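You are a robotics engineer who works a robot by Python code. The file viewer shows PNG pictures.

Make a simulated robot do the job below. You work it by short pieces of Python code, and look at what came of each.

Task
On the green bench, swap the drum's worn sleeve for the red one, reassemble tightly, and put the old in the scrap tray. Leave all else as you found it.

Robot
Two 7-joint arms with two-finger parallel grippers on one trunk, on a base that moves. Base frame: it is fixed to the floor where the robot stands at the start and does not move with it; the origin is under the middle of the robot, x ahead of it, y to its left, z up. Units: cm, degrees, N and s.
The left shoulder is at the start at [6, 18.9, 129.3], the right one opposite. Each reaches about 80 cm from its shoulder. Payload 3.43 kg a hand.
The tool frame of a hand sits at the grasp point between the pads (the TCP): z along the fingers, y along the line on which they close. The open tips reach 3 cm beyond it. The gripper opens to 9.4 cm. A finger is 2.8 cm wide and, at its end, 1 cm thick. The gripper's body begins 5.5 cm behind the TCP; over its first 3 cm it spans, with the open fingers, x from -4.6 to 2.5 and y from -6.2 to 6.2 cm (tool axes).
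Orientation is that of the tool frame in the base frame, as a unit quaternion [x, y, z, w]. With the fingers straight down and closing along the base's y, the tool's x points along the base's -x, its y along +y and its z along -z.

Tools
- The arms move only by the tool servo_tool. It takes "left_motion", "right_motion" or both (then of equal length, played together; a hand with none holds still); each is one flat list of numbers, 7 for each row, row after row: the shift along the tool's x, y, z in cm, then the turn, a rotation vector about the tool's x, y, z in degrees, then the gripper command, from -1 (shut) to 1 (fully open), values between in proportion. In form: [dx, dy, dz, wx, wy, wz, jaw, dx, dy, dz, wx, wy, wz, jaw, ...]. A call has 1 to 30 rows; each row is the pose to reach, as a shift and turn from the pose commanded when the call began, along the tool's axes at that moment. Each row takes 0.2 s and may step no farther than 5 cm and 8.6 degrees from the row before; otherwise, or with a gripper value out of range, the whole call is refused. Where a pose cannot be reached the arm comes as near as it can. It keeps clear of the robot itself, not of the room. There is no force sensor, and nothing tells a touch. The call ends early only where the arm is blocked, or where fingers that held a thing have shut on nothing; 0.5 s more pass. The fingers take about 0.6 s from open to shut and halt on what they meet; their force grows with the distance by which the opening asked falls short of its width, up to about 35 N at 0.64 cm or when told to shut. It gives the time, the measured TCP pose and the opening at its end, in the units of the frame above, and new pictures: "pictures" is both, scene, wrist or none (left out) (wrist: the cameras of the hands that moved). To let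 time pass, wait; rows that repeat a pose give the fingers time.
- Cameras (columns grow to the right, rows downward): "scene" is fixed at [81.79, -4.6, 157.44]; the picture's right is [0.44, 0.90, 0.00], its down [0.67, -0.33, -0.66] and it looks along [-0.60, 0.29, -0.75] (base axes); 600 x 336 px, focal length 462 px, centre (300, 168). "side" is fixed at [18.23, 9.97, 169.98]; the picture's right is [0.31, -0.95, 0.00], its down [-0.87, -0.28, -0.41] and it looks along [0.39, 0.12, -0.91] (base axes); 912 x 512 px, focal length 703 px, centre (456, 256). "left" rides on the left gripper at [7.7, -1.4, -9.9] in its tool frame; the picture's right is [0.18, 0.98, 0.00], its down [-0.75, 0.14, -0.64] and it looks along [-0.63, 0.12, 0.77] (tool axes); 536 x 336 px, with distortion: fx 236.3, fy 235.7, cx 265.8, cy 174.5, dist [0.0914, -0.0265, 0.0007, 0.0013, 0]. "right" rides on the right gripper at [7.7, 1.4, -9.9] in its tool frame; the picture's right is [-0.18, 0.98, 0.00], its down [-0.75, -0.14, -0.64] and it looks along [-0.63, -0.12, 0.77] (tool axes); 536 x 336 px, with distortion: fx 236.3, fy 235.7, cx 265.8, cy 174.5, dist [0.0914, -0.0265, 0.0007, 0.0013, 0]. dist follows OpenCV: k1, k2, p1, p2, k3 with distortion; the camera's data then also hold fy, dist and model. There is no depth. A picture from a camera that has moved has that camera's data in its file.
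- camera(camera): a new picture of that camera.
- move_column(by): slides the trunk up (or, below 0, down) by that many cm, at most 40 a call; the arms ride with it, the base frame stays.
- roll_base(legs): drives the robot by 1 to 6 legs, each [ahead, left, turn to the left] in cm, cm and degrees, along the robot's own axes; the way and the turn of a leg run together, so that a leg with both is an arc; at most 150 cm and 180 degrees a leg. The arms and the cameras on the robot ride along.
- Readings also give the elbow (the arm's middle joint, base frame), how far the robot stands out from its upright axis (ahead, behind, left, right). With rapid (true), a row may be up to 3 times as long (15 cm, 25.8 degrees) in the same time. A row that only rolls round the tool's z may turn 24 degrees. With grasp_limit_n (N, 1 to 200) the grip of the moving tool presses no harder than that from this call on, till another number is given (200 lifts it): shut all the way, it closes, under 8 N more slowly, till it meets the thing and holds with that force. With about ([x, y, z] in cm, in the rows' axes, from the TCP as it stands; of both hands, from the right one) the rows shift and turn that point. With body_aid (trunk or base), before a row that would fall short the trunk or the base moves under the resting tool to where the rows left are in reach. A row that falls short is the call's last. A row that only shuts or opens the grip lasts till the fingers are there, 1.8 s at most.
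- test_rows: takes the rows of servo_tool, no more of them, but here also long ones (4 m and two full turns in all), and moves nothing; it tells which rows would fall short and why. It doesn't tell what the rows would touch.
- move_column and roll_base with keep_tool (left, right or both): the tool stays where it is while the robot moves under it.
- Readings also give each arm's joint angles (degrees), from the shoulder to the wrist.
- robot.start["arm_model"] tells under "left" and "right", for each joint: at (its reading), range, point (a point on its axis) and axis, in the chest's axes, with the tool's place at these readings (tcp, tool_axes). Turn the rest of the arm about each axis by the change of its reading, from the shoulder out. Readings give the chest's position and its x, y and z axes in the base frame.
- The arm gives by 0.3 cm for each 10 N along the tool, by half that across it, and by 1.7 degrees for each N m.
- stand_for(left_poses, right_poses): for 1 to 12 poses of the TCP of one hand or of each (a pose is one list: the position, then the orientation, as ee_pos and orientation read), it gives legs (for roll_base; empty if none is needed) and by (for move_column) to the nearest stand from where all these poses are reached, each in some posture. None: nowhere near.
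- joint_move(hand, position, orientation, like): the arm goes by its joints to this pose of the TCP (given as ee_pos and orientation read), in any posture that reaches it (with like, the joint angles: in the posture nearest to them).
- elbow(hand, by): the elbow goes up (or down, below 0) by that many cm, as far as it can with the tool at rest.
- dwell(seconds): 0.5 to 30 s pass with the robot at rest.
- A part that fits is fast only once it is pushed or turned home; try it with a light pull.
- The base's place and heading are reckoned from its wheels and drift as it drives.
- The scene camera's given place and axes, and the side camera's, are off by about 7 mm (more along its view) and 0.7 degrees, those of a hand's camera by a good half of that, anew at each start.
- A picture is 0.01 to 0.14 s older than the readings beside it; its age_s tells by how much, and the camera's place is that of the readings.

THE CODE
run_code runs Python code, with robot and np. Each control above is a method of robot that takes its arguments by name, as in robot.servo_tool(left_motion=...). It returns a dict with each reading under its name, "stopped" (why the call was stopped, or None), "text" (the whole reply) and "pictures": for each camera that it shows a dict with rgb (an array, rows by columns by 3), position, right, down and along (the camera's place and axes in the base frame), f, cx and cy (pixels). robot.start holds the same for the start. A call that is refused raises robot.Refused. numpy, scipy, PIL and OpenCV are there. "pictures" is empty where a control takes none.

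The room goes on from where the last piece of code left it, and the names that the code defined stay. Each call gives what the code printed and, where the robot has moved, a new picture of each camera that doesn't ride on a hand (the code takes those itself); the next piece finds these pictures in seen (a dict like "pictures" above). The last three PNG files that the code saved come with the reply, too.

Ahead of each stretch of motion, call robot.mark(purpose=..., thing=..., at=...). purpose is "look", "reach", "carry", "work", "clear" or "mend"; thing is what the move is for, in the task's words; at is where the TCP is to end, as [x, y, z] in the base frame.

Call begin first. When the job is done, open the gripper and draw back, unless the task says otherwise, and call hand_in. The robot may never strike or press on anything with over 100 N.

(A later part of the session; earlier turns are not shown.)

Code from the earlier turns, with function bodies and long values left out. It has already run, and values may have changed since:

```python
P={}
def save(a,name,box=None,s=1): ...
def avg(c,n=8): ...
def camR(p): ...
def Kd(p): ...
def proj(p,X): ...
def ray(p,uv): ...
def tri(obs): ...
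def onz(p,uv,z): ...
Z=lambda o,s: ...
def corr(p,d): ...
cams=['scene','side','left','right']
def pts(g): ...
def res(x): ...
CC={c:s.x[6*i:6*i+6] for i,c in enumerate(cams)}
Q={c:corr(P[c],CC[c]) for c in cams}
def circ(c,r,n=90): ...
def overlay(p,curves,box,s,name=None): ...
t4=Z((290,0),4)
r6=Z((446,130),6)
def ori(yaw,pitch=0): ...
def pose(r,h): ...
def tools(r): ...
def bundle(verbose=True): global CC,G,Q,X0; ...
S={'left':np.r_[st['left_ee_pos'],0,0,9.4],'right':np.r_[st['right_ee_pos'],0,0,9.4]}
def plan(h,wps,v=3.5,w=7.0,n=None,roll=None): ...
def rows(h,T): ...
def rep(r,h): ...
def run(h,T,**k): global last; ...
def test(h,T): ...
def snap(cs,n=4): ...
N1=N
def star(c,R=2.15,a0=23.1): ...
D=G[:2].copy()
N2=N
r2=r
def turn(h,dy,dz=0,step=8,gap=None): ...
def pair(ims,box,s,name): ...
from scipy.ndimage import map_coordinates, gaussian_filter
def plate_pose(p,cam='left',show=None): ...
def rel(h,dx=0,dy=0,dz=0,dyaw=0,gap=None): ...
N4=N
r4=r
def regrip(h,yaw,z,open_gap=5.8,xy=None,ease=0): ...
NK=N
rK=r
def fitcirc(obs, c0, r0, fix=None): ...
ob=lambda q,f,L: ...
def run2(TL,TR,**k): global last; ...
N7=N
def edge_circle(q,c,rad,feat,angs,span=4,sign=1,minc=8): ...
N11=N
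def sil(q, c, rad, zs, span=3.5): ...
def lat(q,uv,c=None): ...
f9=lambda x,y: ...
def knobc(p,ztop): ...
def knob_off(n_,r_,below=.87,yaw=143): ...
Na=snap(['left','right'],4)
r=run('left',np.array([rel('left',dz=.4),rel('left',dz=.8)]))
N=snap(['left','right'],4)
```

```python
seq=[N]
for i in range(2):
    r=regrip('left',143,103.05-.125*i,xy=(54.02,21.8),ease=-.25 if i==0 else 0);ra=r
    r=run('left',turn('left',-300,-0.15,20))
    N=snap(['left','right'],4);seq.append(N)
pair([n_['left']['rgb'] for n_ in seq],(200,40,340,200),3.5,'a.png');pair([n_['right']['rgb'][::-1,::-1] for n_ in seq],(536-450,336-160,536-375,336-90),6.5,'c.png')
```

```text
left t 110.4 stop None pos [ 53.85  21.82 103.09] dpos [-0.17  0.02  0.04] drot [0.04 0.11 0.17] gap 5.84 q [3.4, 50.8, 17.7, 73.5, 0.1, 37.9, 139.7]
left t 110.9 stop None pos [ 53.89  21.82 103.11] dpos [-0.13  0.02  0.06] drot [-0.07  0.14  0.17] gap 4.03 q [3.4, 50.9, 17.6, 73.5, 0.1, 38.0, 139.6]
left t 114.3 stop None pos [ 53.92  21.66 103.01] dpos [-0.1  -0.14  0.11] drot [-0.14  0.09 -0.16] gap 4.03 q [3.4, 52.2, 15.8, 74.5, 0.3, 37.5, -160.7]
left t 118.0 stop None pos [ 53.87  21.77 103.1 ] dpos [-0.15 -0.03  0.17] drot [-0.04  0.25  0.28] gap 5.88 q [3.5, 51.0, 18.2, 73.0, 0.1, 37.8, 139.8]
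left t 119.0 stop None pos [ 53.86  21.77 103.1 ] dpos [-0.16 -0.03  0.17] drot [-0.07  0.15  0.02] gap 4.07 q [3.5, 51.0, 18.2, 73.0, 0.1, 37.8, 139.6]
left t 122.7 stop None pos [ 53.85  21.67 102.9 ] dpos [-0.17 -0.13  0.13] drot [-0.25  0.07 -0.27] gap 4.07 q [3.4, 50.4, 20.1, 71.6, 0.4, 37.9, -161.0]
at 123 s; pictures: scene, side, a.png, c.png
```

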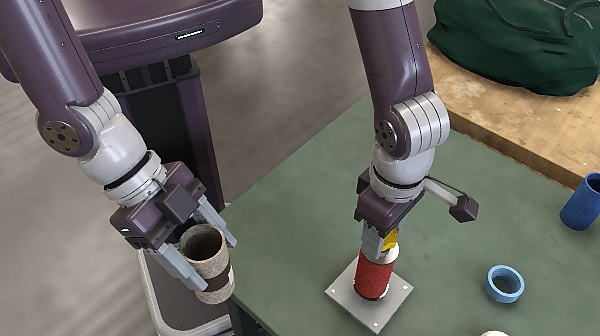

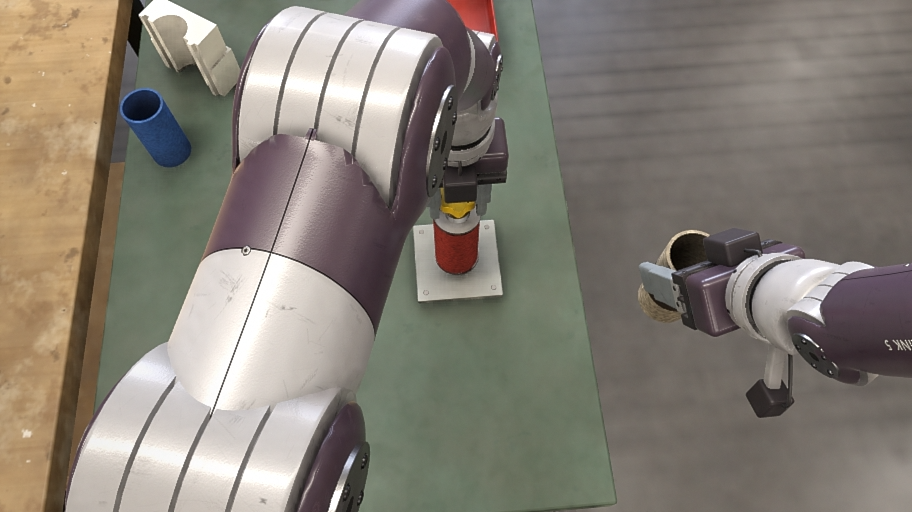

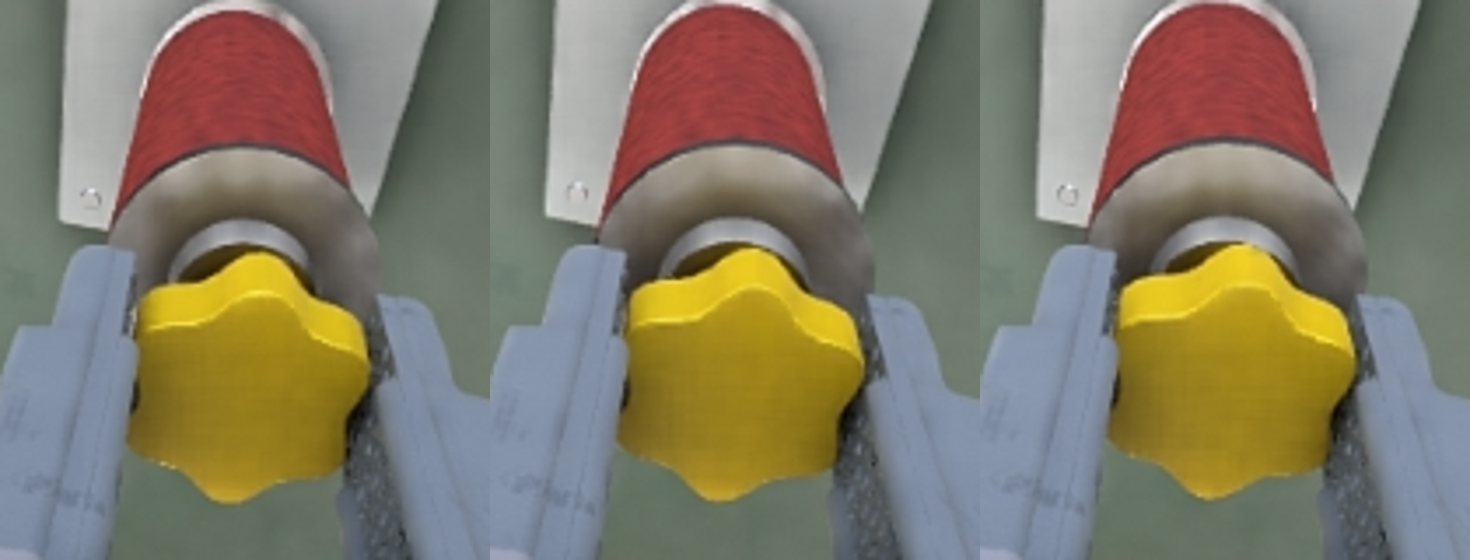

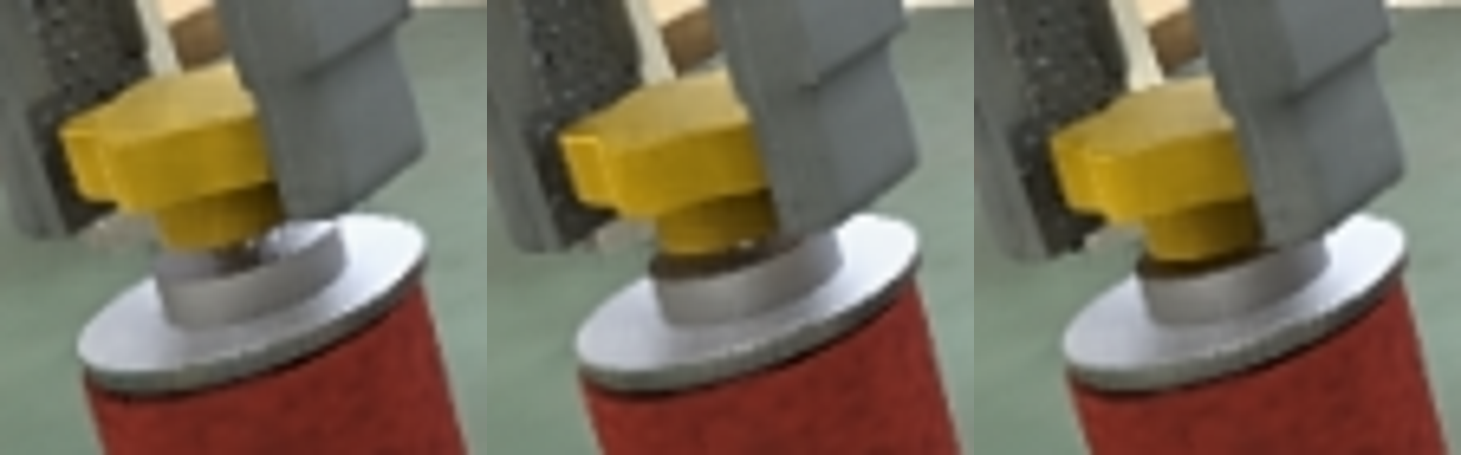

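```python
def phase(n_,r_):
    # lobe angle of the knob in the base frame, from the top face's far outline
    p=n_['left'];q=corr(p,CC['left']);im=p['rgb'];f=gaussian_filter((im[...,0]+im[...,1])/2-im[...,2],.6)
    t,R=pose(r_,'left');c=knobc(p,t[2]-.87)[0];yaw=np.degrees(np.arctan2(*(-R.apply([1,0,0]))[1::-1]))
    c=np.r_[c[:2]+.24*np.array([np.cos(np.radians(yaw)),np.sin(np.radians(yaw))]),t[2]-.87]
    A=np.radians(yaw+np.arange(-60,60,2));rr=np.arange(1.4,2.5,.02);out=[]
    for a in A:
        L=proj(q,c+rr[:,None]*[np.cos(a),np.sin(a),0]);v=map_coordinates(f,[L[:,1]-.5,L[:,0]-.5],order=1);out.append((v>.55*v[:5].mean()).sum()*.02+1.4)
    M=np.c_[np.ones(len(A)),np.cos(A),np.sin(A),np.cos(6*A),np.sin(6*A)];k=np.linalg.lstsq(M,out,rcond=None)[0]
    ph=np.degrees(np.arctan2(k[4],k[3]))/6
    return round(ph%60,1),round((ph-yaw+30)%60-30,1)
print(phase(N2,r2),phase(N,r))
r=regrip('left',143,102.8,xy=(54.04,21.8));ra=r;Na=snap(['left'],2);print(phase(Na,ra))
r=run('left',turn('left',-300,-0.15,18))
N=snap(['left','right'],4);seq=[seq[-1],N];print(phase(N,r))
pair([n_['left']['rgb'] for n_ in seq],(200,40,340,200),3.5,'a.png');pair([n_['right']['rgb'][::-1,::-1] for n_ in seq],(536-450,336-160,536-375,336-90),8,'c.png')
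```

```text
(np.float64(22.7), np.float64(-0.2)) (np.float64(24.5), np.float64(1.8))
left t 126.4 stop None pos [ 53.97  21.78 102.96] dpos [-0.07 -0.02  0.16] drot [0.22 0.29 0.17] gap 5.85 q [3.3, 50.1, 21.3, 70.2, -0.4, 38.5, 140.3]
left t 127.1 stop None pos [ 54.    21.74 102.95] dpos [-0.04 -0.06  0.15] drot [ 0.11 -0.04  0.17] gap 4.07 q [3.3, 50.0, 21.4, 70.4, -0.1, 38.2, 140.1]
(np.float64(24.3), np.float64(1.2))
left t 131.1 stop None pos [ 54.02  21.77 102.74] dpos [-0.02 -0.03  0.09] drot [ 0.07  0.25 -0.4 ] gap 4.07 q [3.3, 49.7, 22.5, 69.4, -0.1, 38.4, -160.6]
(np.float64(23.3), np.float64(0.7))
at 131 s; pictures: scene, side, a.png, c.png
```

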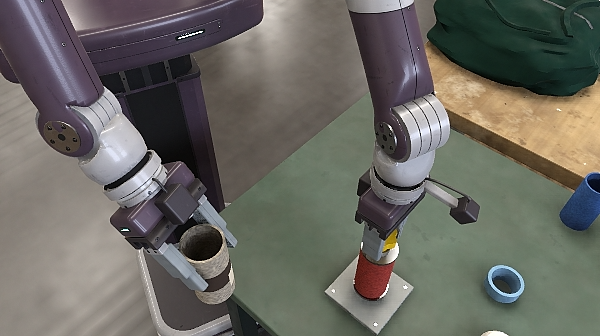

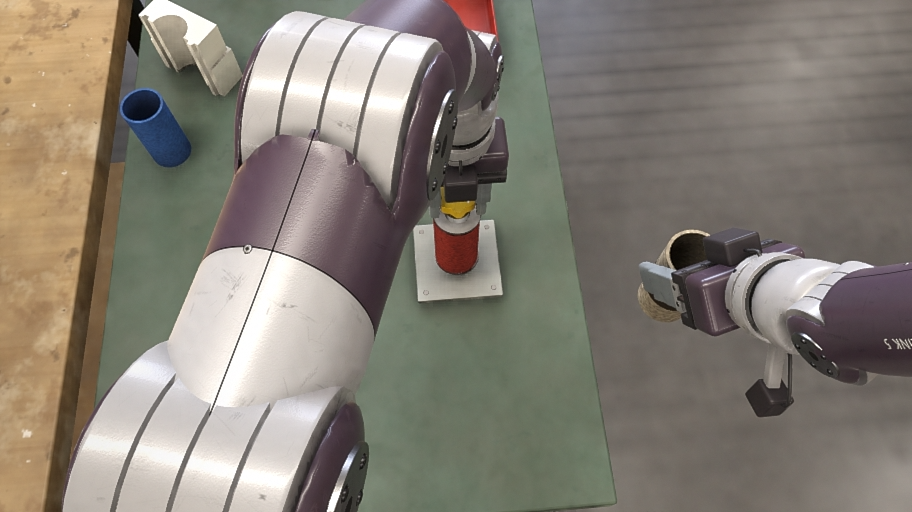

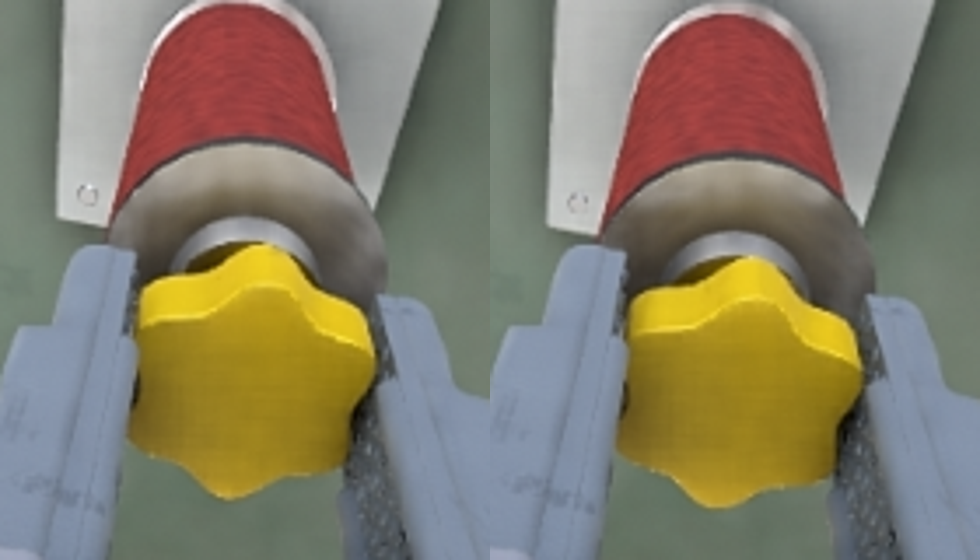

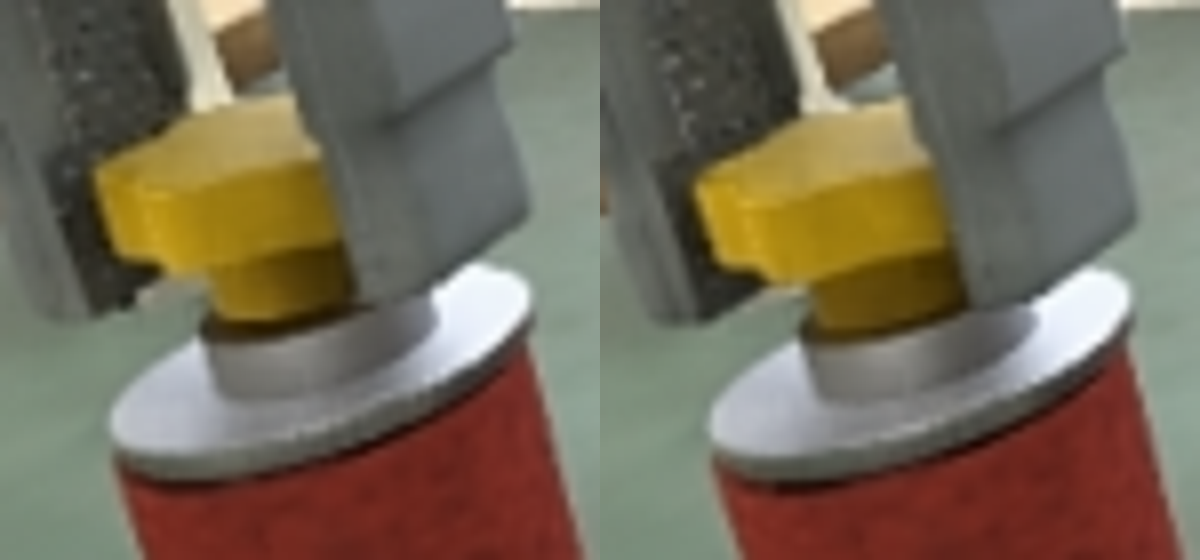

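```python
robot.mark(purpose='work',thing='knob of the drum (tighten)',at=[54.0,21.75,102.7])
r=regrip('left',143,102.65,xy=(54.03,21.8));ra=r;Na=snap(['left'],2);ph0=phase(Na,ra);print(ph0)
seq=[Na]
for i in range(6):
    r=run('left',turn('left',-50,-0.025,10))
    N=snap(['left','right'],2);ph=phase(N,r);print(ph);seq.append(N)
    if abs(ph[1]-ph0[1])>3: break
pair([n_['left']['rgb'] for n_ in seq[-3:]],(200,40,340,200),3.5,'a.png');pair([n_['right']['rgb'][::-1,::-1] for n_ in seq[1:][-2:]],(536-450,336-160,536-375,336-90),8,'c.png')
```

```text
left t 134.7 stop None pos [ 53.88  21.82 102.64] dpos [-0.15  0.02 -0.01] drot [-0.14 -0.07  0.17] gap 5.83 q [3.5, 49.1, 23.6, 69.0, 0.2, 38.2, 139.5]
left t 135.7 stop None pos [ 53.87  21.79 102.67] dpos [-0.16 -0.01  0.02] drot [-0.14 -0.07  0.17] gap 4.04 q [3.5, 49.0, 23.6, 69.0, 0.2, 38.2, 139.4]
(np.float64(23.3), np.float64(0.1))
left t 137.1 stop None pos [ 54.02  21.75 102.7 ] dpos [-0.01 -0.05  0.08] drot [-0.17  0.16 -0.  ] gap 4.04 q [3.4, 49.2, 23.5, 68.6, 0.0, 38.6, 89.5]
(np.float64(32.7), np.float64(-0.3))
left t 138.5 stop None pos [ 54.07  21.76 102.64] dpos [ 0.04 -0.04  0.04] drot [-0.08  0.21 -0.44] gap 4.04 q [3.4, 49.3, 23.6, 68.4, 0.0, 38.7, 39.2]
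(np.float64(42.8), np.float64(0.2))
left t 139.8 stop None pos [ 54.08  21.63 102.71] dpos [ 0.05 -0.17  0.14] drot [ 0.    0.   -0.11] gap 4.04 q [3.3, 49.1, 23.8, 68.5, -0.2, 38.5, -10.2]
(np.float64(53.7), np.float64(0.8))
left t 141.1 stop None pos [ 54.13  21.58 102.65] dpos [ 0.1  -0.22  0.1 ] drot [ 0.2  -0.11 -0.13] gap 4.04 q [3.2, 49.2, 23.8, 68.3, -0.1, 38.4, -60.4]
(np.float64(2.9), np.float64(-0.0))
left t 142.4 stop None pos [ 54.04  21.53 102.71] dpos [ 0.01 -0.27  0.19] drot [-0.09 -0.07  0.01] gap 4.04 q [3.3, 48.9, 24.1, 68.6, 0.1, 38.2, -110.4]
(np.float64(13.0), np.float64(-0.0))
left t 143.7 stop None pos [ 54.07  21.69 102.61] dpos [ 0.04 -0.11  0.11] drot [-0.05  0.22  1.35] gap 3.93 q [3.4, 49.2, 23.9, 68.1, 0.1, 38.9, -159.0]
(np.float64(39.2), np.float64(14.8))
at 144 s; pictures: scene, side, a.png, c.png
```

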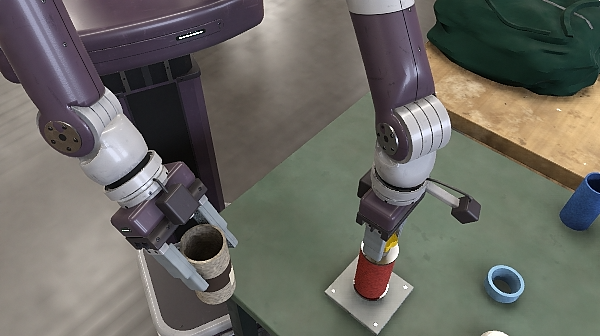

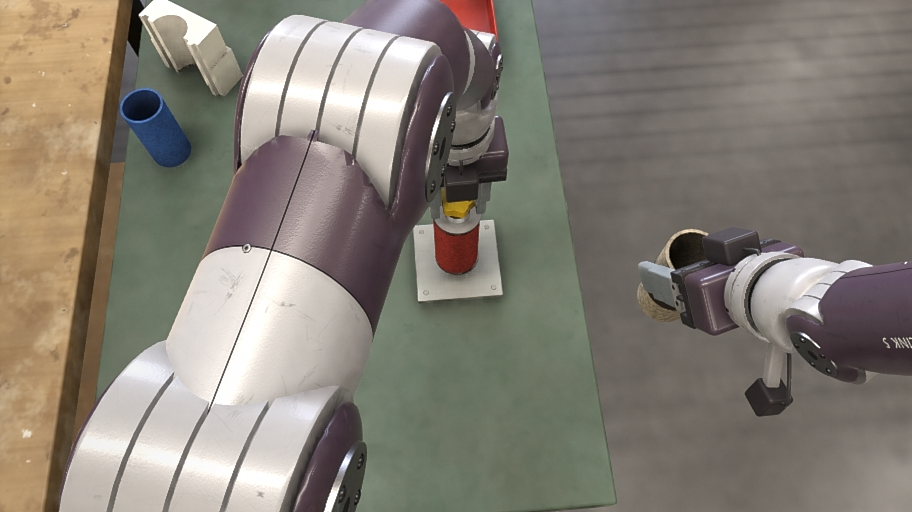

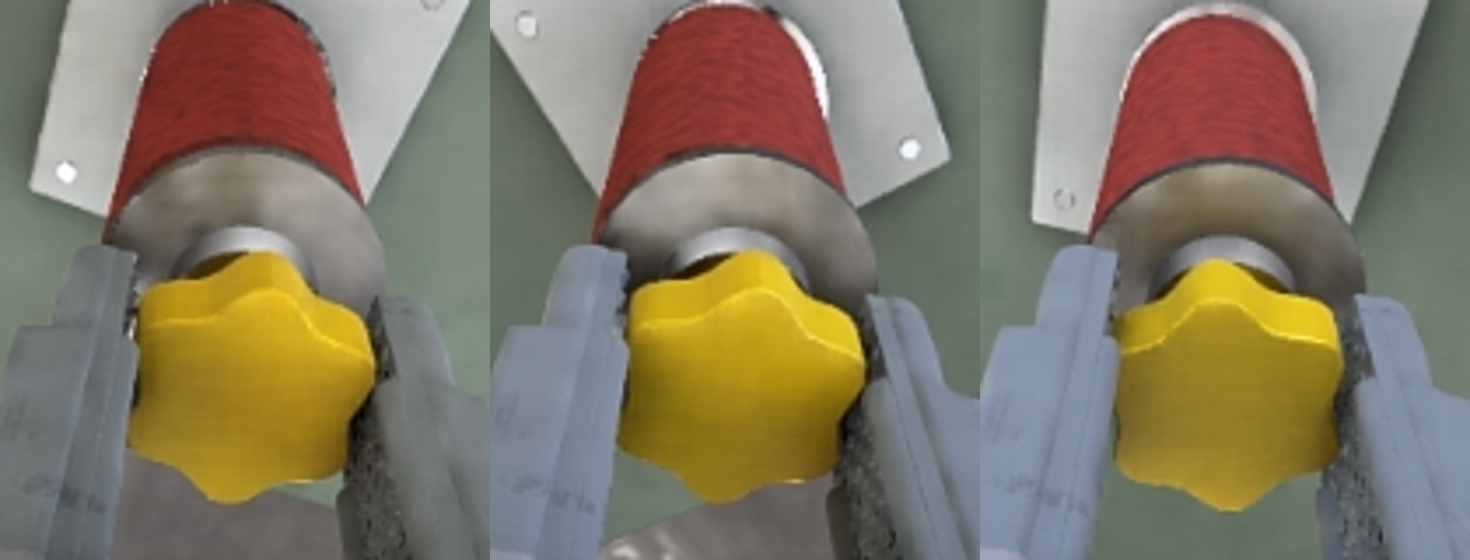

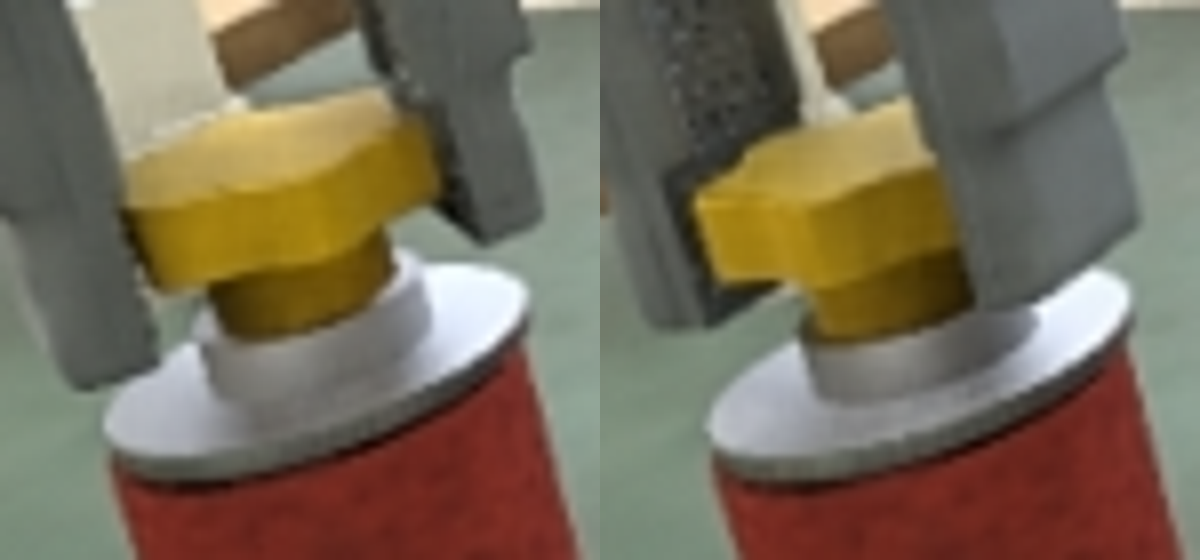

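```python
r=run('left',turn('left',-9,0,4.5))
N=snap(['left','right'],4);print(phase(N,r))
pair([seq[-1]['left']['rgb'],N['left']['rgb']],(200,40,340,200),4.5,'a.png')
# room for the drive
ql=corr(N1['left'],CC['left'])
uvw=lambda X:np.array([X[0]*.9195+X[1]*.3931,-X[0]*.3931+X[1]*.9195])
for uv in [(1065,457),(1170,472),(1002,530),(1135,610)]:
    X=onz(ql,np.array(uv)/2.5,0);print('stool/leg foot',X,uvw(X))
qr=corr(N11['right'],CC['right'])
for uv in [(260,365),(326,378)]:
    X=onz(qr,np.array(uv)/2.5,0);print('far bench foot',X,uvw(X))
q7=corr(N7['right'],CC['right']);f7=lambda x,y:np.array([360-x/7,250-y/7])
for uv in [(655,528),(1058,502),(1125,650),(582,680)]:
    X=onz(q7,f7(*uv),88.2);print('tray rim',X,uvw(X))
print(tri([(Q['side'],t4(838,222)),(q7,f7(1125,650))]))
for uv in [(388,257),(838,224),(372,0),(808,0)]:
    X=onz(Q['side'],t4(*uv),88.2);print('tray rim side',X,uvw(X))
X=onz(Q['right'],r6(328,765),88.2);print('far-left',X,uvw(X))
print(r['text'])
```

```text
left t 144.5 stop None pos [ 54.02  21.67 102.61] dpos [-0.01 -0.13  0.11] drot [-0.13  0.1   1.74] gap 4.0 q [3.3, 49.0, 24.1, 68.4, 0.0, 38.5, -167.6]
(np.float64(33.2), np.float64(17.5))
stool/leg foot [  30.31 -117.12    0.  ] [ -18.17 -119.61]
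stool/leg foot [  41.41 -142.93    0.  ] [ -18.1 -147.7]
stool/leg foot [   3.73 -128.2     0.  ] [ -46.96 -119.35]
stool/leg foot [   2.3  -193.46    0.  ] [ -73.94 -178.79]
far bench foot [312.46 -29.79   0.  ] [ 275.6  -150.22]
far bench foot [320.32  -7.43   0.  ] [ 291.62 -132.75]
tray rim [92.07 45.64 88.2 ] [102.6    5.77]
tray rim [98.04 31.5  88.2 ] [102.54  -9.57]
tray rim [84.04 25.03 88.2 ] [ 87.11 -10.02]
tray rim [77.59 39.5  88.2 ] [86.87  5.82]
(array([86.23, 25.72, 87.3 ]), [array([ 0.3, -0. ]), array([ 0.2, -0. ])])
tray rim side [78.83 40.61 88.2 ] [88.45  6.35]
tray rim side [85.38 25.57 88.2 ] [ 88.55 -10.05]
tray rim side [90.09 45.49 88.2 ] [100.71   6.41]
tray rim side [95.28 29.75 88.2 ] [ 99.3 -10.1]
far-left [93.69 46.91 88.2 ] [104.59   6.3 ]
time_s: 144.5
left_ee_pos: [54.02, 21.67, 102.61]
left_orientation: [0.991, 0.137, -0.001, 0.001]
left_finger_gap: 4.0
left_joint angles: [3.3, 49.0, 24.1, 68.4, 0.0, 38.5, -167.6]
left_elbow: [34.08, 20.22, 142.39]
right_ee_pos: [49.71, -3.01, 108.83]
right_orientation: [-0.312, 0.902, 0.097, 0.282]
right_finger_gap: 5.64
right_joint angles: [-14.1, 35.0, 17.7, 109.7, 137.4, 20.0, -159.4]
right_elbow: [29.28, -12.91, 150.58]
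left joints allow a turn about the tool's z of: [0.0, -340.0]
trunk travel left (down, up): [-87.8, 11.2]
robot x, y, heading: [-0.19, -0.37, 0.1]
stands out: [63.8, 23.0, 27.4, 26.8]
chest position: [0.33, -0.01, 130.6]
chest axes: [[1.0, -0.0001, -0.003], [0.0001, 1.0, -0.0002], [0.003, 0.0002, 1.0]]
at 144 s; pictures: scene, side, a.png
```

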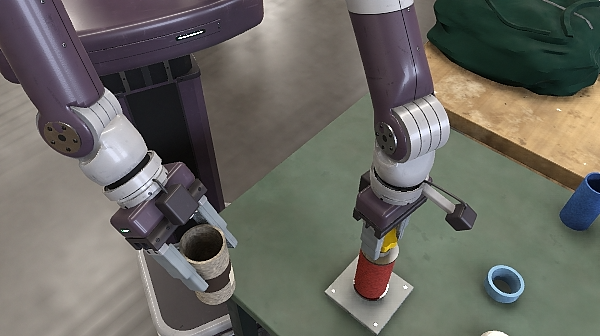

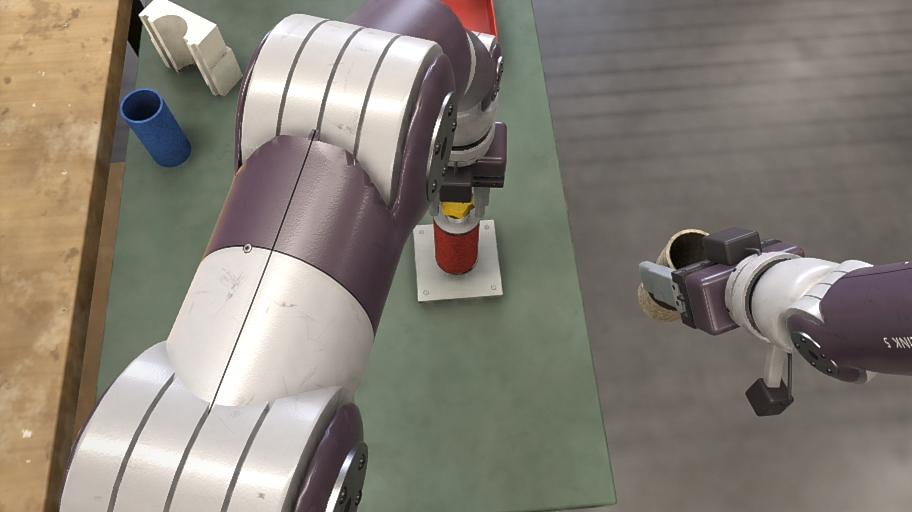

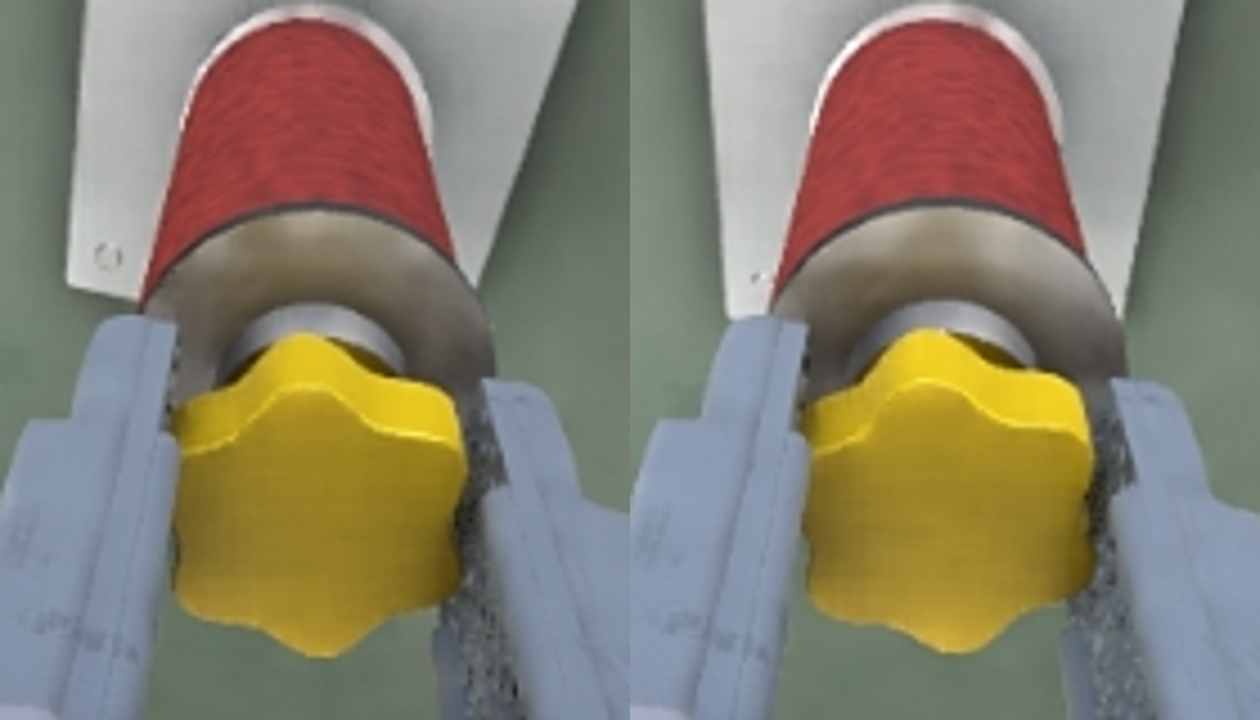

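```python
r=regrip('left',-87,102.55,xy=(54.03,21.8));ra=r;Na=snap(['left'],2);print(phase(Na,ra))
r=run('left',turn('left',-20,0,4))
N=snap(['left','right'],4);print(phase(N,r))
pair([Na['left']['rgb'],N['left']['rgb']],(200,40,340,200),4.5,'a.png')
```

```text
left t 146.2 stop None pos [ 53.94  21.74 102.8 ] dpos [-0.09 -0.06  0.25] drot [0.08 0.08 0.08] gap 5.76 q [3.4, 49.0, 24.2, 68.1, -0.1, 38.7, -90.2]
left t 147.4 stop None pos [ 53.97  21.74 102.78] dpos [-0.06 -0.06  0.23] drot [0.08 0.08 0.08] gap 4.03 q [3.4, 49.1, 24.1, 68.0, 0.0, 38.7, -90.4]
(np.float64(33.5), np.float64(0.4))
left t 148.9 stop None pos [ 53.98  21.69 102.79] dpos [-0.05 -0.11  0.24] drot [-0.07  0.09  1.63] gap 3.99 q [3.3, 49.1, 24.2, 68.0, 0.1, 38.8, -108.8]
(np.float64(32.0), np.float64(17.3))
at 149 s; pictures: scene, side, a.png
```

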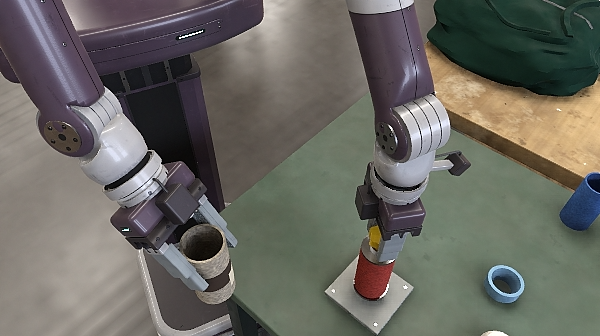

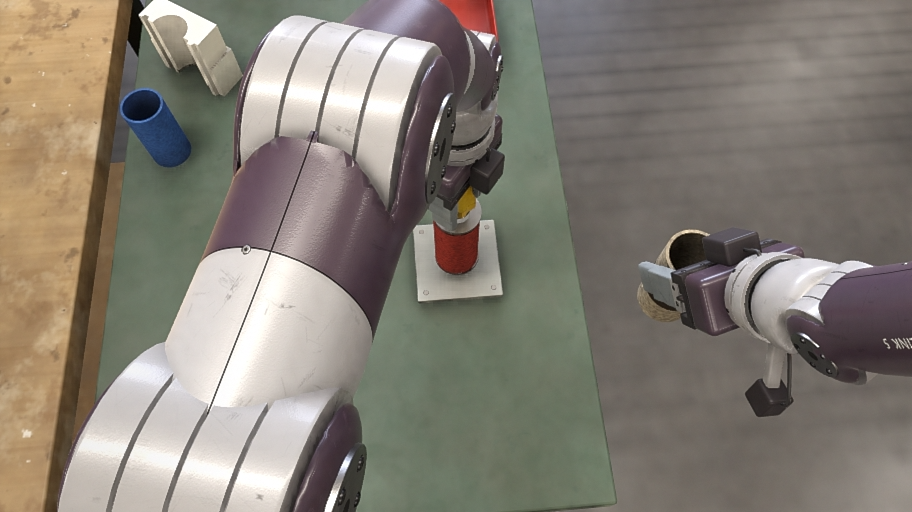

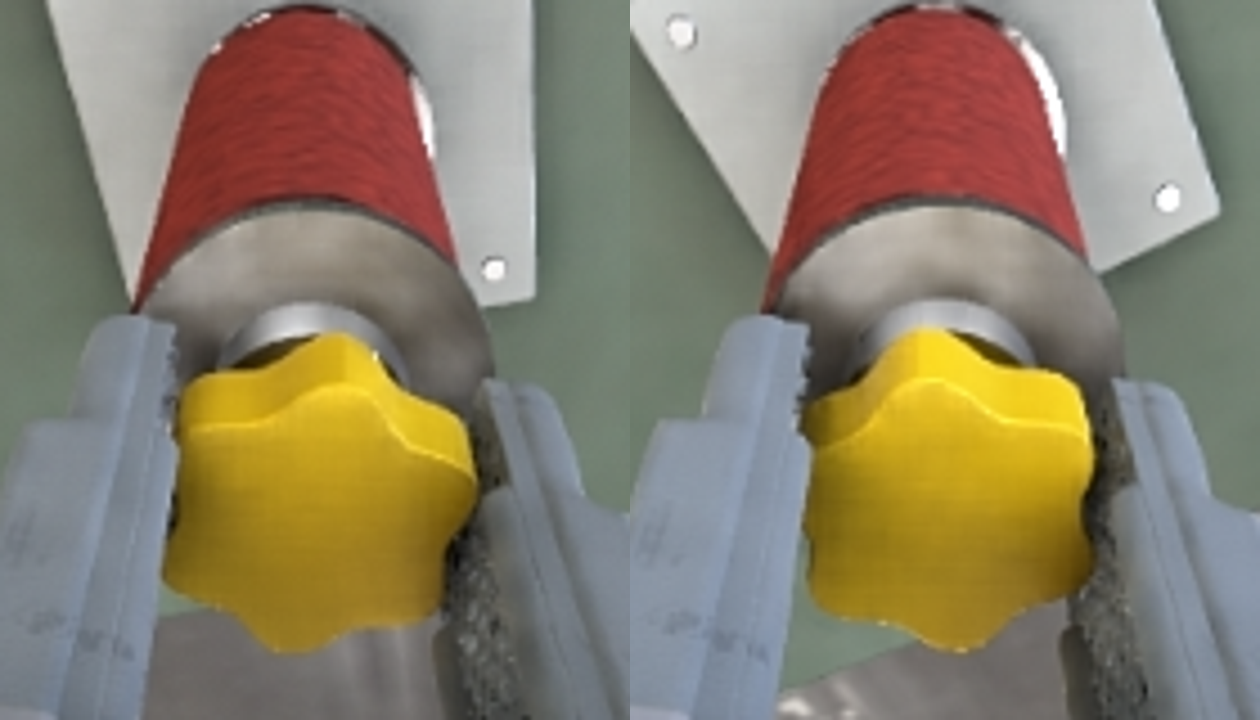

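```python
for (x,y) in [(48,-45),(48,-52),(48,-58)]:
    az=np.degrees(np.arctan2(y+18.9,x-6))
    for dy in (0,25,45):
        T=plan('right',[[x,y,108,az+dy,35,0],[x,y,92.6,az+dy,35,0]])
        print(x,y,round(az+dy),len(T),robot.test_rows(right_motion=rows('right',T))['text'][:170])
```

```text
48 -45 -32 18 every row is in reach
48 -45 -7 18 every row is in reach
48 -45 13 18 every row is in reach
48 -52 -38 20 every row is in reach
48 -52 -13 20 every row is in reach
48 -52 7 20 every row is in reach
48 -58 -43 22 every row is in reach
48 -58 -18 22 every row is in reach
48 -58 2 22 every row is in reach
at 149 s; pictures: scene, side
```

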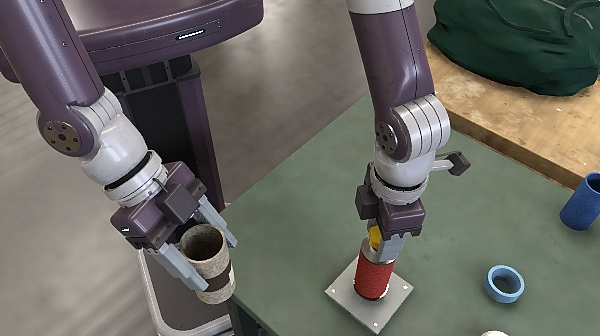

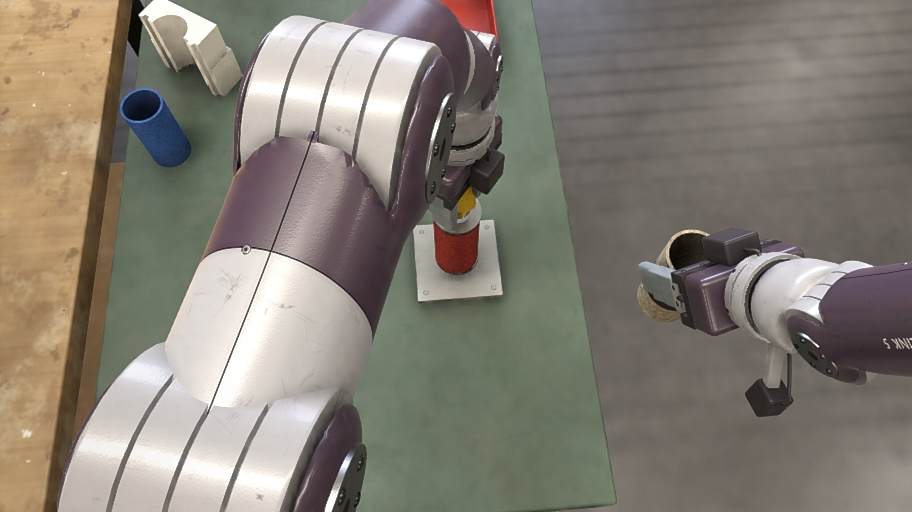

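```python
robot.mark(purpose='clear',thing='knob of the drum',at=[39.0,26.0,116.0])
r=run('left',np.array([rel('left',gap=6.8)]))
x,y=S['left'][:2]
TL=plan('left',[[x,y,108.5,-107,0,7.5],[48,23.5,114.5,-82,0,9.4],[39,26,116,-55,0,9.4]],n=14)
TR=plan('right',[[53,-25,109,13,35,0],[48,-46,109,-12,35,0]],n=14)
t=robot.test_rows(left_motion=rows('left',TL),right_motion=rows('right',TR))['text'];print(t)
if t.startswith('every'):
    r=run2(TL,TR);print(r['text'])
    N=snap(cams,8)
    pair([P['side']['rgb'],N['side']['rgb']],(410,165,510,310),7,'a.png');pair([P['scene']['rgb'],N['scene']['rgb']],(330,210,420,320),8,'b.png');save(N['right']['rgb'][::-1,::-1],'c.png',s=2)
def twist(a,b):
    th=np.radians(b[2]-a[2]);h=np.radians(a[2]);d=np.array([[np.cos(h),np.sin(h)],[-np.sin(h),np.cos(h)]])@(np.array(b[:2])-a[:2])
    if abs(th)<1e-6:return [float(d[0]),float(d[1]),0.]
    Vm=np.array([[np.sin(th),np.cos(th)-1],[1-np.cos(th),np.sin(th)]])/th;v=np.linalg.solve(Vm,d);return [float(v[0]),float(v[1]),float(b[2]-a[2])]
def sim(a,legs):
    a=np.array(a,float);out=[]
    for l in legs:
        for i in range(200):
            h=np.radians(a[2]+l[2]/400);a=a+np.array([l[0]*np.cos(h)-l[1]*np.sin(h),l[0]*np.sin(h)+l[1]*np.cos(h),l[2]])/200;out.append(a)
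    return np.array(out)
def clear(a):
    h=np.radians(a[2]);B=np.array([[sx*23,t*21] for sx in (-1,1) for t in np.linspace(-1,1,21)]+[[t*23,sy*21] for sy in (-1,1) for t in np.linspace(-1,1,21)])
    W=B@np.array([[np.cos(h),np.sin(h)],[-np.sin(h),np.cos(h)]])+a[:2];u,v=uvw(W.T);return np.hypot(np.clip(26.5-u,0,None),np.clip(-17.1-v,0,None)).min()
A=[-2,-27,0];B=[67,-25.7,113.15];legs=[twist([0,0,0],A),twist(A,B)];print(legs)
for a in sim([0,0,0],legs)[19::20]:print(a,round(clear(a),1))
```

```text
left t 149.4 stop None pos [ 53.98  21.87 102.67] dpos [-0.05  0.07  0.12] drot [-0.14  0.18  0.17] gap 6.75 q [3.3, 49.1, 24.2, 68.0, 0.1, 38.8, -110.2]
every row is in reach
left t 153.2 stop None pos [ 38.84  25.84 116.1 ] dpos [-0.16 -0.16  0.1 ] drot [-0.05 -0.1  -0.03] gap 9.26 q [12.2, 9.5, 28.2, 107.4, 0.0, 34.8, -67.3]
right t 153.2 stop None pos [ 47.99 -46.1  109.1 ] dpos [-0.01 -0.1   0.1 ] drot [-0.12  0.37 -0.09] gap 5.64 q [39.0, 37.6, 18.9, 98.9, 115.7, 16.5, -139.4]
time_s: 153.2
left_ee_pos: [38.84, 25.84, 116.1]
left_orientation: [0.462, 0.887, 0.0, 0.001]
left_finger_gap: 9.26
left_joint angles: [12.2, 9.5, 28.2, 107.4, 0.0, 34.8, -67.3]
left_elbow: [20.5, 21.91, 157.13]
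right_ee_pos: [47.99, -46.1, 109.1]
right_orientation: [0.1, 0.949, -0.033, 0.296]
right_finger_gap: 5.64
right_joint angles: [39.0, 37.6, 18.9, 98.9, 115.7, 16.5, -139.4]
right_elbow: [25.29, -34.13, 149.24]
left joints allow a turn about the tool's z of: [100.0, -240.0]
right joints allow a turn about the tool's z of: [320.0, -110.0]
trunk travel left (down, up): [-87.8, 11.2]
robot x, y, heading: [-0.19, -0.37, 0.1]
stands out: [51.6, 23.0, 33.9, 50.6]
chest position: [0.3, -0.01, 130.85]
chest axes: [[1.0, 0.0, -0.0014], [0.0, 1.0, 0.0007], [0.0014, -0.0007, 1.0]]
[[-2.0, -27.0, 0.0], [46.25107627196429, -67.28476922398589, 113.15]]
[-0.2 -2.7  0. ] 0.0
[-0.4 -5.4  0. ] 0.0
[-0.6 -8.1  0. ] 0.8
[ -0.8 -10.8   0. ] 2.1
[ -1.  -13.5   0. ] 3.3
[ -1.2 -16.2   0. ] 4.6
[ -1.4 -18.9   0. ] 5.8
[ -1.6 -21.6   0. ] 7.1
[ -1.8 -24.3   0. ] 8.3
[ -2. -27.   0.] 9.5
[  3.26 -33.23  11.31] 9.7
[  9.63 -38.31  22.63] 9.6
[ 16.88 -42.03  33.95] 9.4
[ 24.72 -44.27  45.26] 9.3
[ 32.85 -44.92  56.58] 9.4
[ 40.95 -43.96  67.89] 9.5
[ 48.7  -41.43  79.2 ] 9.7
[ 55.8  -37.44  90.52] 10.0
[ 61.98 -32.12 101.83] 10.1
[ 67.   -25.7  113.15] 9.9
at 153 s; pictures: scene, side, a.png, b.png, c.png
```

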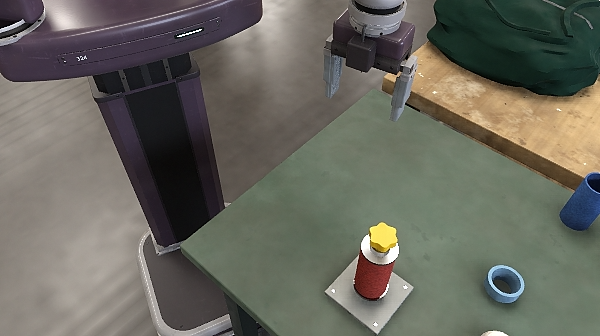

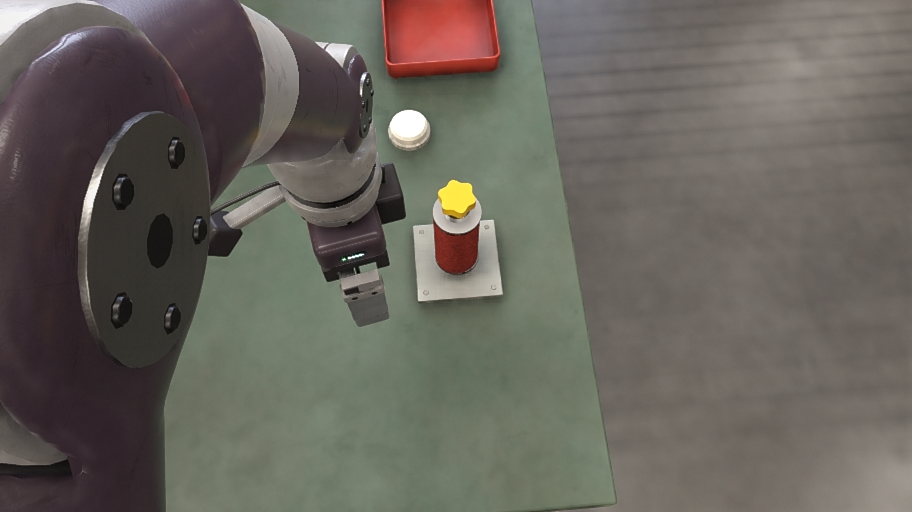

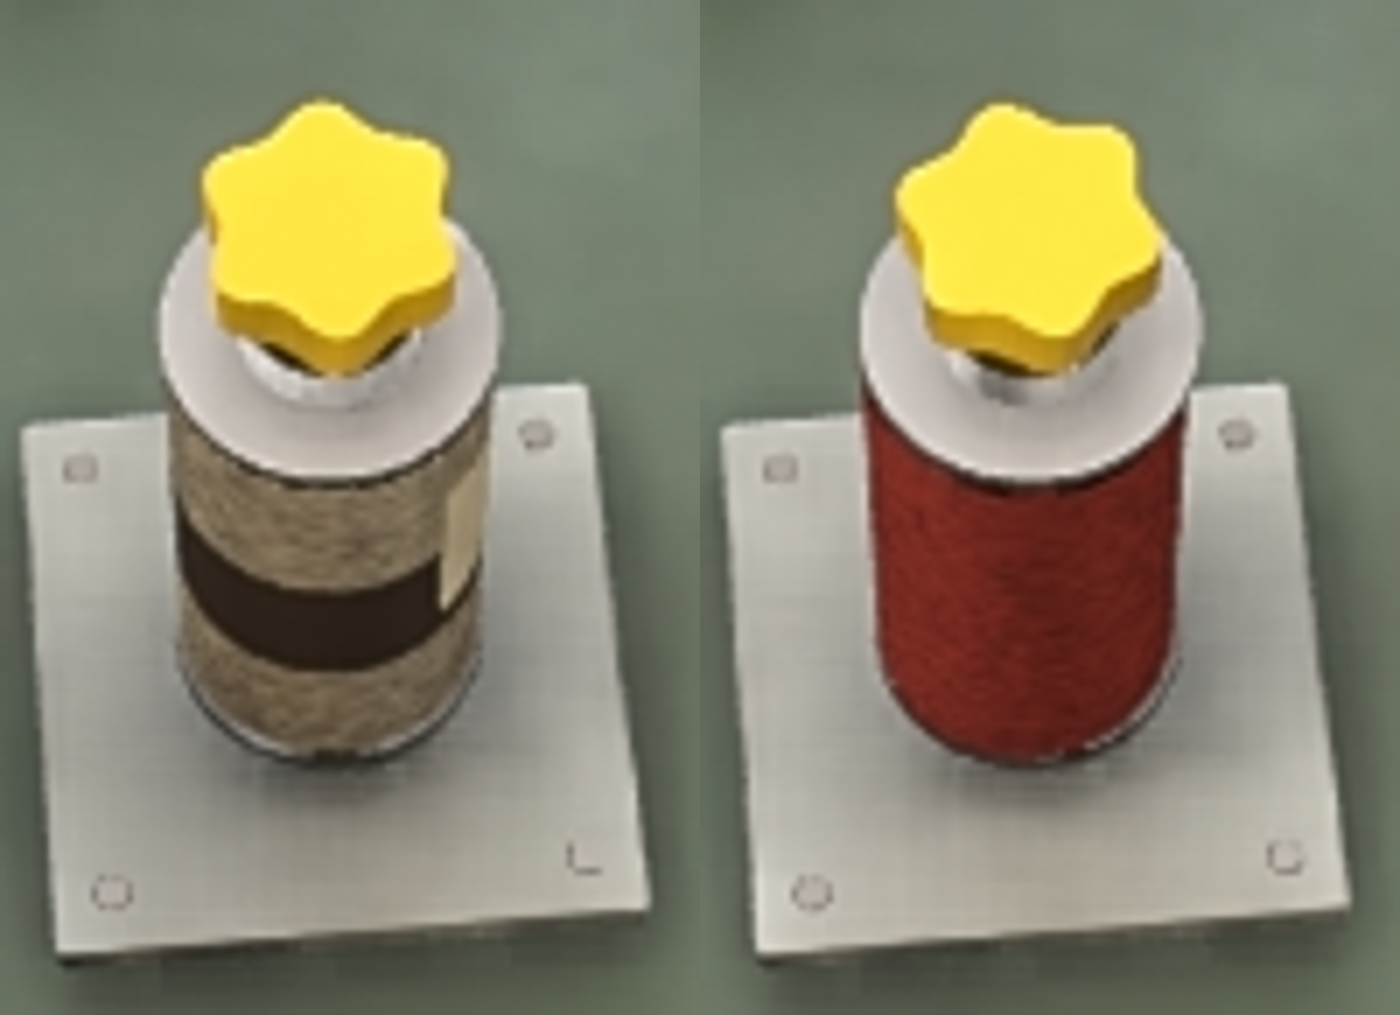

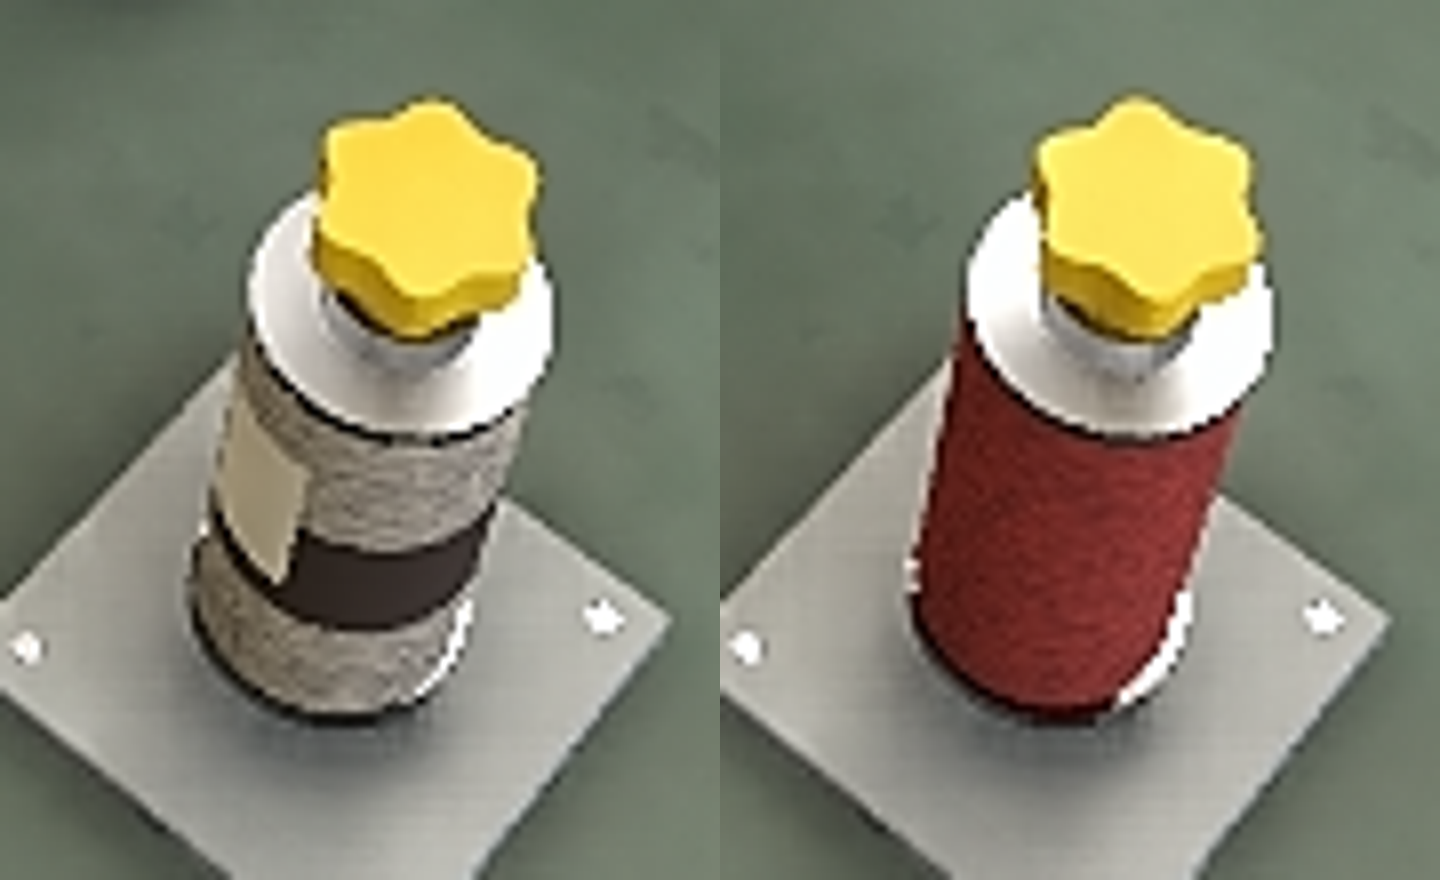

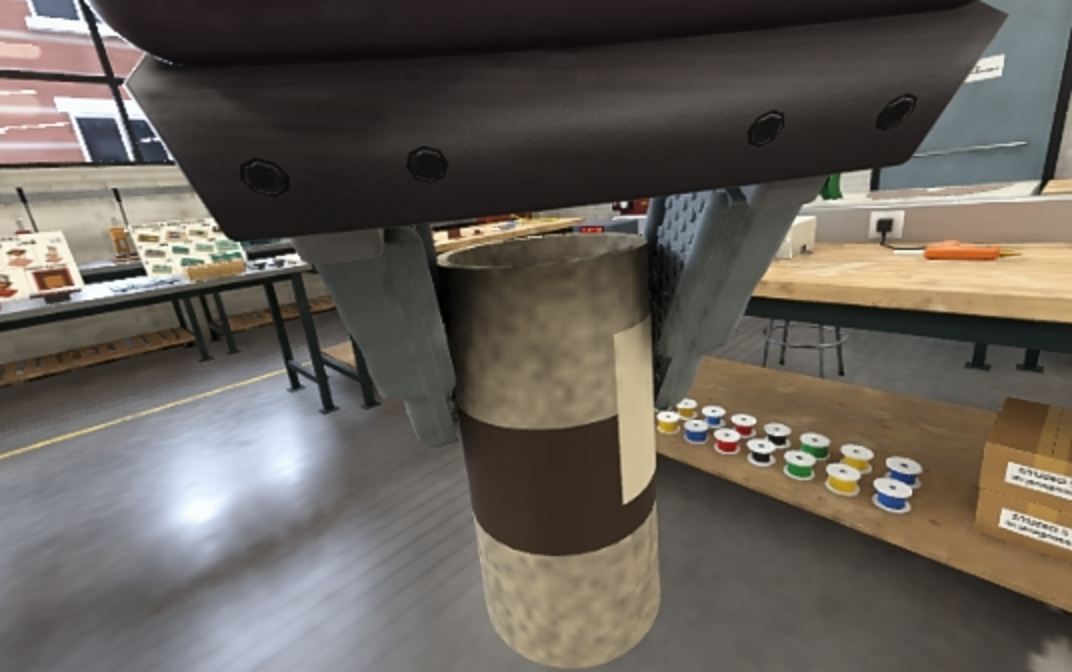

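```python
qr=corr(N['right'],CC['right'])
X,e=tri([(qr,np.array([536-666/2,336-417/2])),(Q['right'],np.array([145/2,494/2]))]);print('spool',X,uvw(X),e)
X=onz(qr,np.array([536-1000/2,336-294/2]),90);print('neighbour bench edge',X,uvw(X))
A=[-2,-28.5,0];B=[67.2,-26.1,113.15];l1=twist([0,0,0],A);l2=np.array(twist(A,B))
if uvw(X)[1]<-110:
    robot.mark(purpose='carry',thing='old sleeve to the scrap tray',at=[90.4,36.2,93.0])
    r=robot.roll_base(legs=[l1,[float(v) for v in l2*.3]]);print(r['text']);print('expected',sim([0,0,0],[l1,l2*.3])[-1])
```

```text
spool [ 82.84 -73.44  80.49] [  47.3  -100.09] [array([-0.5, -9.2]), array([-4.1,  7.6])]
neighbour bench edge [  79.04 -126.61   90.  ] [  22.91 -147.49]
time_s: 157.5
left_ee_pos: [34.62, -0.79, 116.06]
left_orientation: [0.178, 0.984, 0.0, -0.002]
left_finger_gap: 9.26
left_joint angles: [12.3, 9.5, 28.2, 107.4, 0.0, 34.8, -67.4]
left_elbow: [21.94, -14.15, 157.07]
right_ee_pos: [83.18, -54.79, 109.04]
right_orientation: [-0.186, 0.936, 0.058, 0.293]
right_finger_gap: 5.64
right_joint angles: [39.0, 37.4, 19.4, 98.9, 116.2, 16.8, -139.8]
right_elbow: [57.83, -58.47, 149.25]
trunk travel left (down, up): [-88.1, 10.9]
robot x, y, heading: [17.22, -44.31, 34.5]
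stands out: [51.6, 23.8, 33.9, 50.5]
chest position: [17.55, -44.2, 130.84]
chest axes: [[0.8235, 0.5673, -0.0015], [-0.5673, 0.8235, 0.0006], [0.0015, 0.0004, 1.0]]
expected [ 17.18 -43.28  33.94]
at 158 s; pictures: scene, side
```

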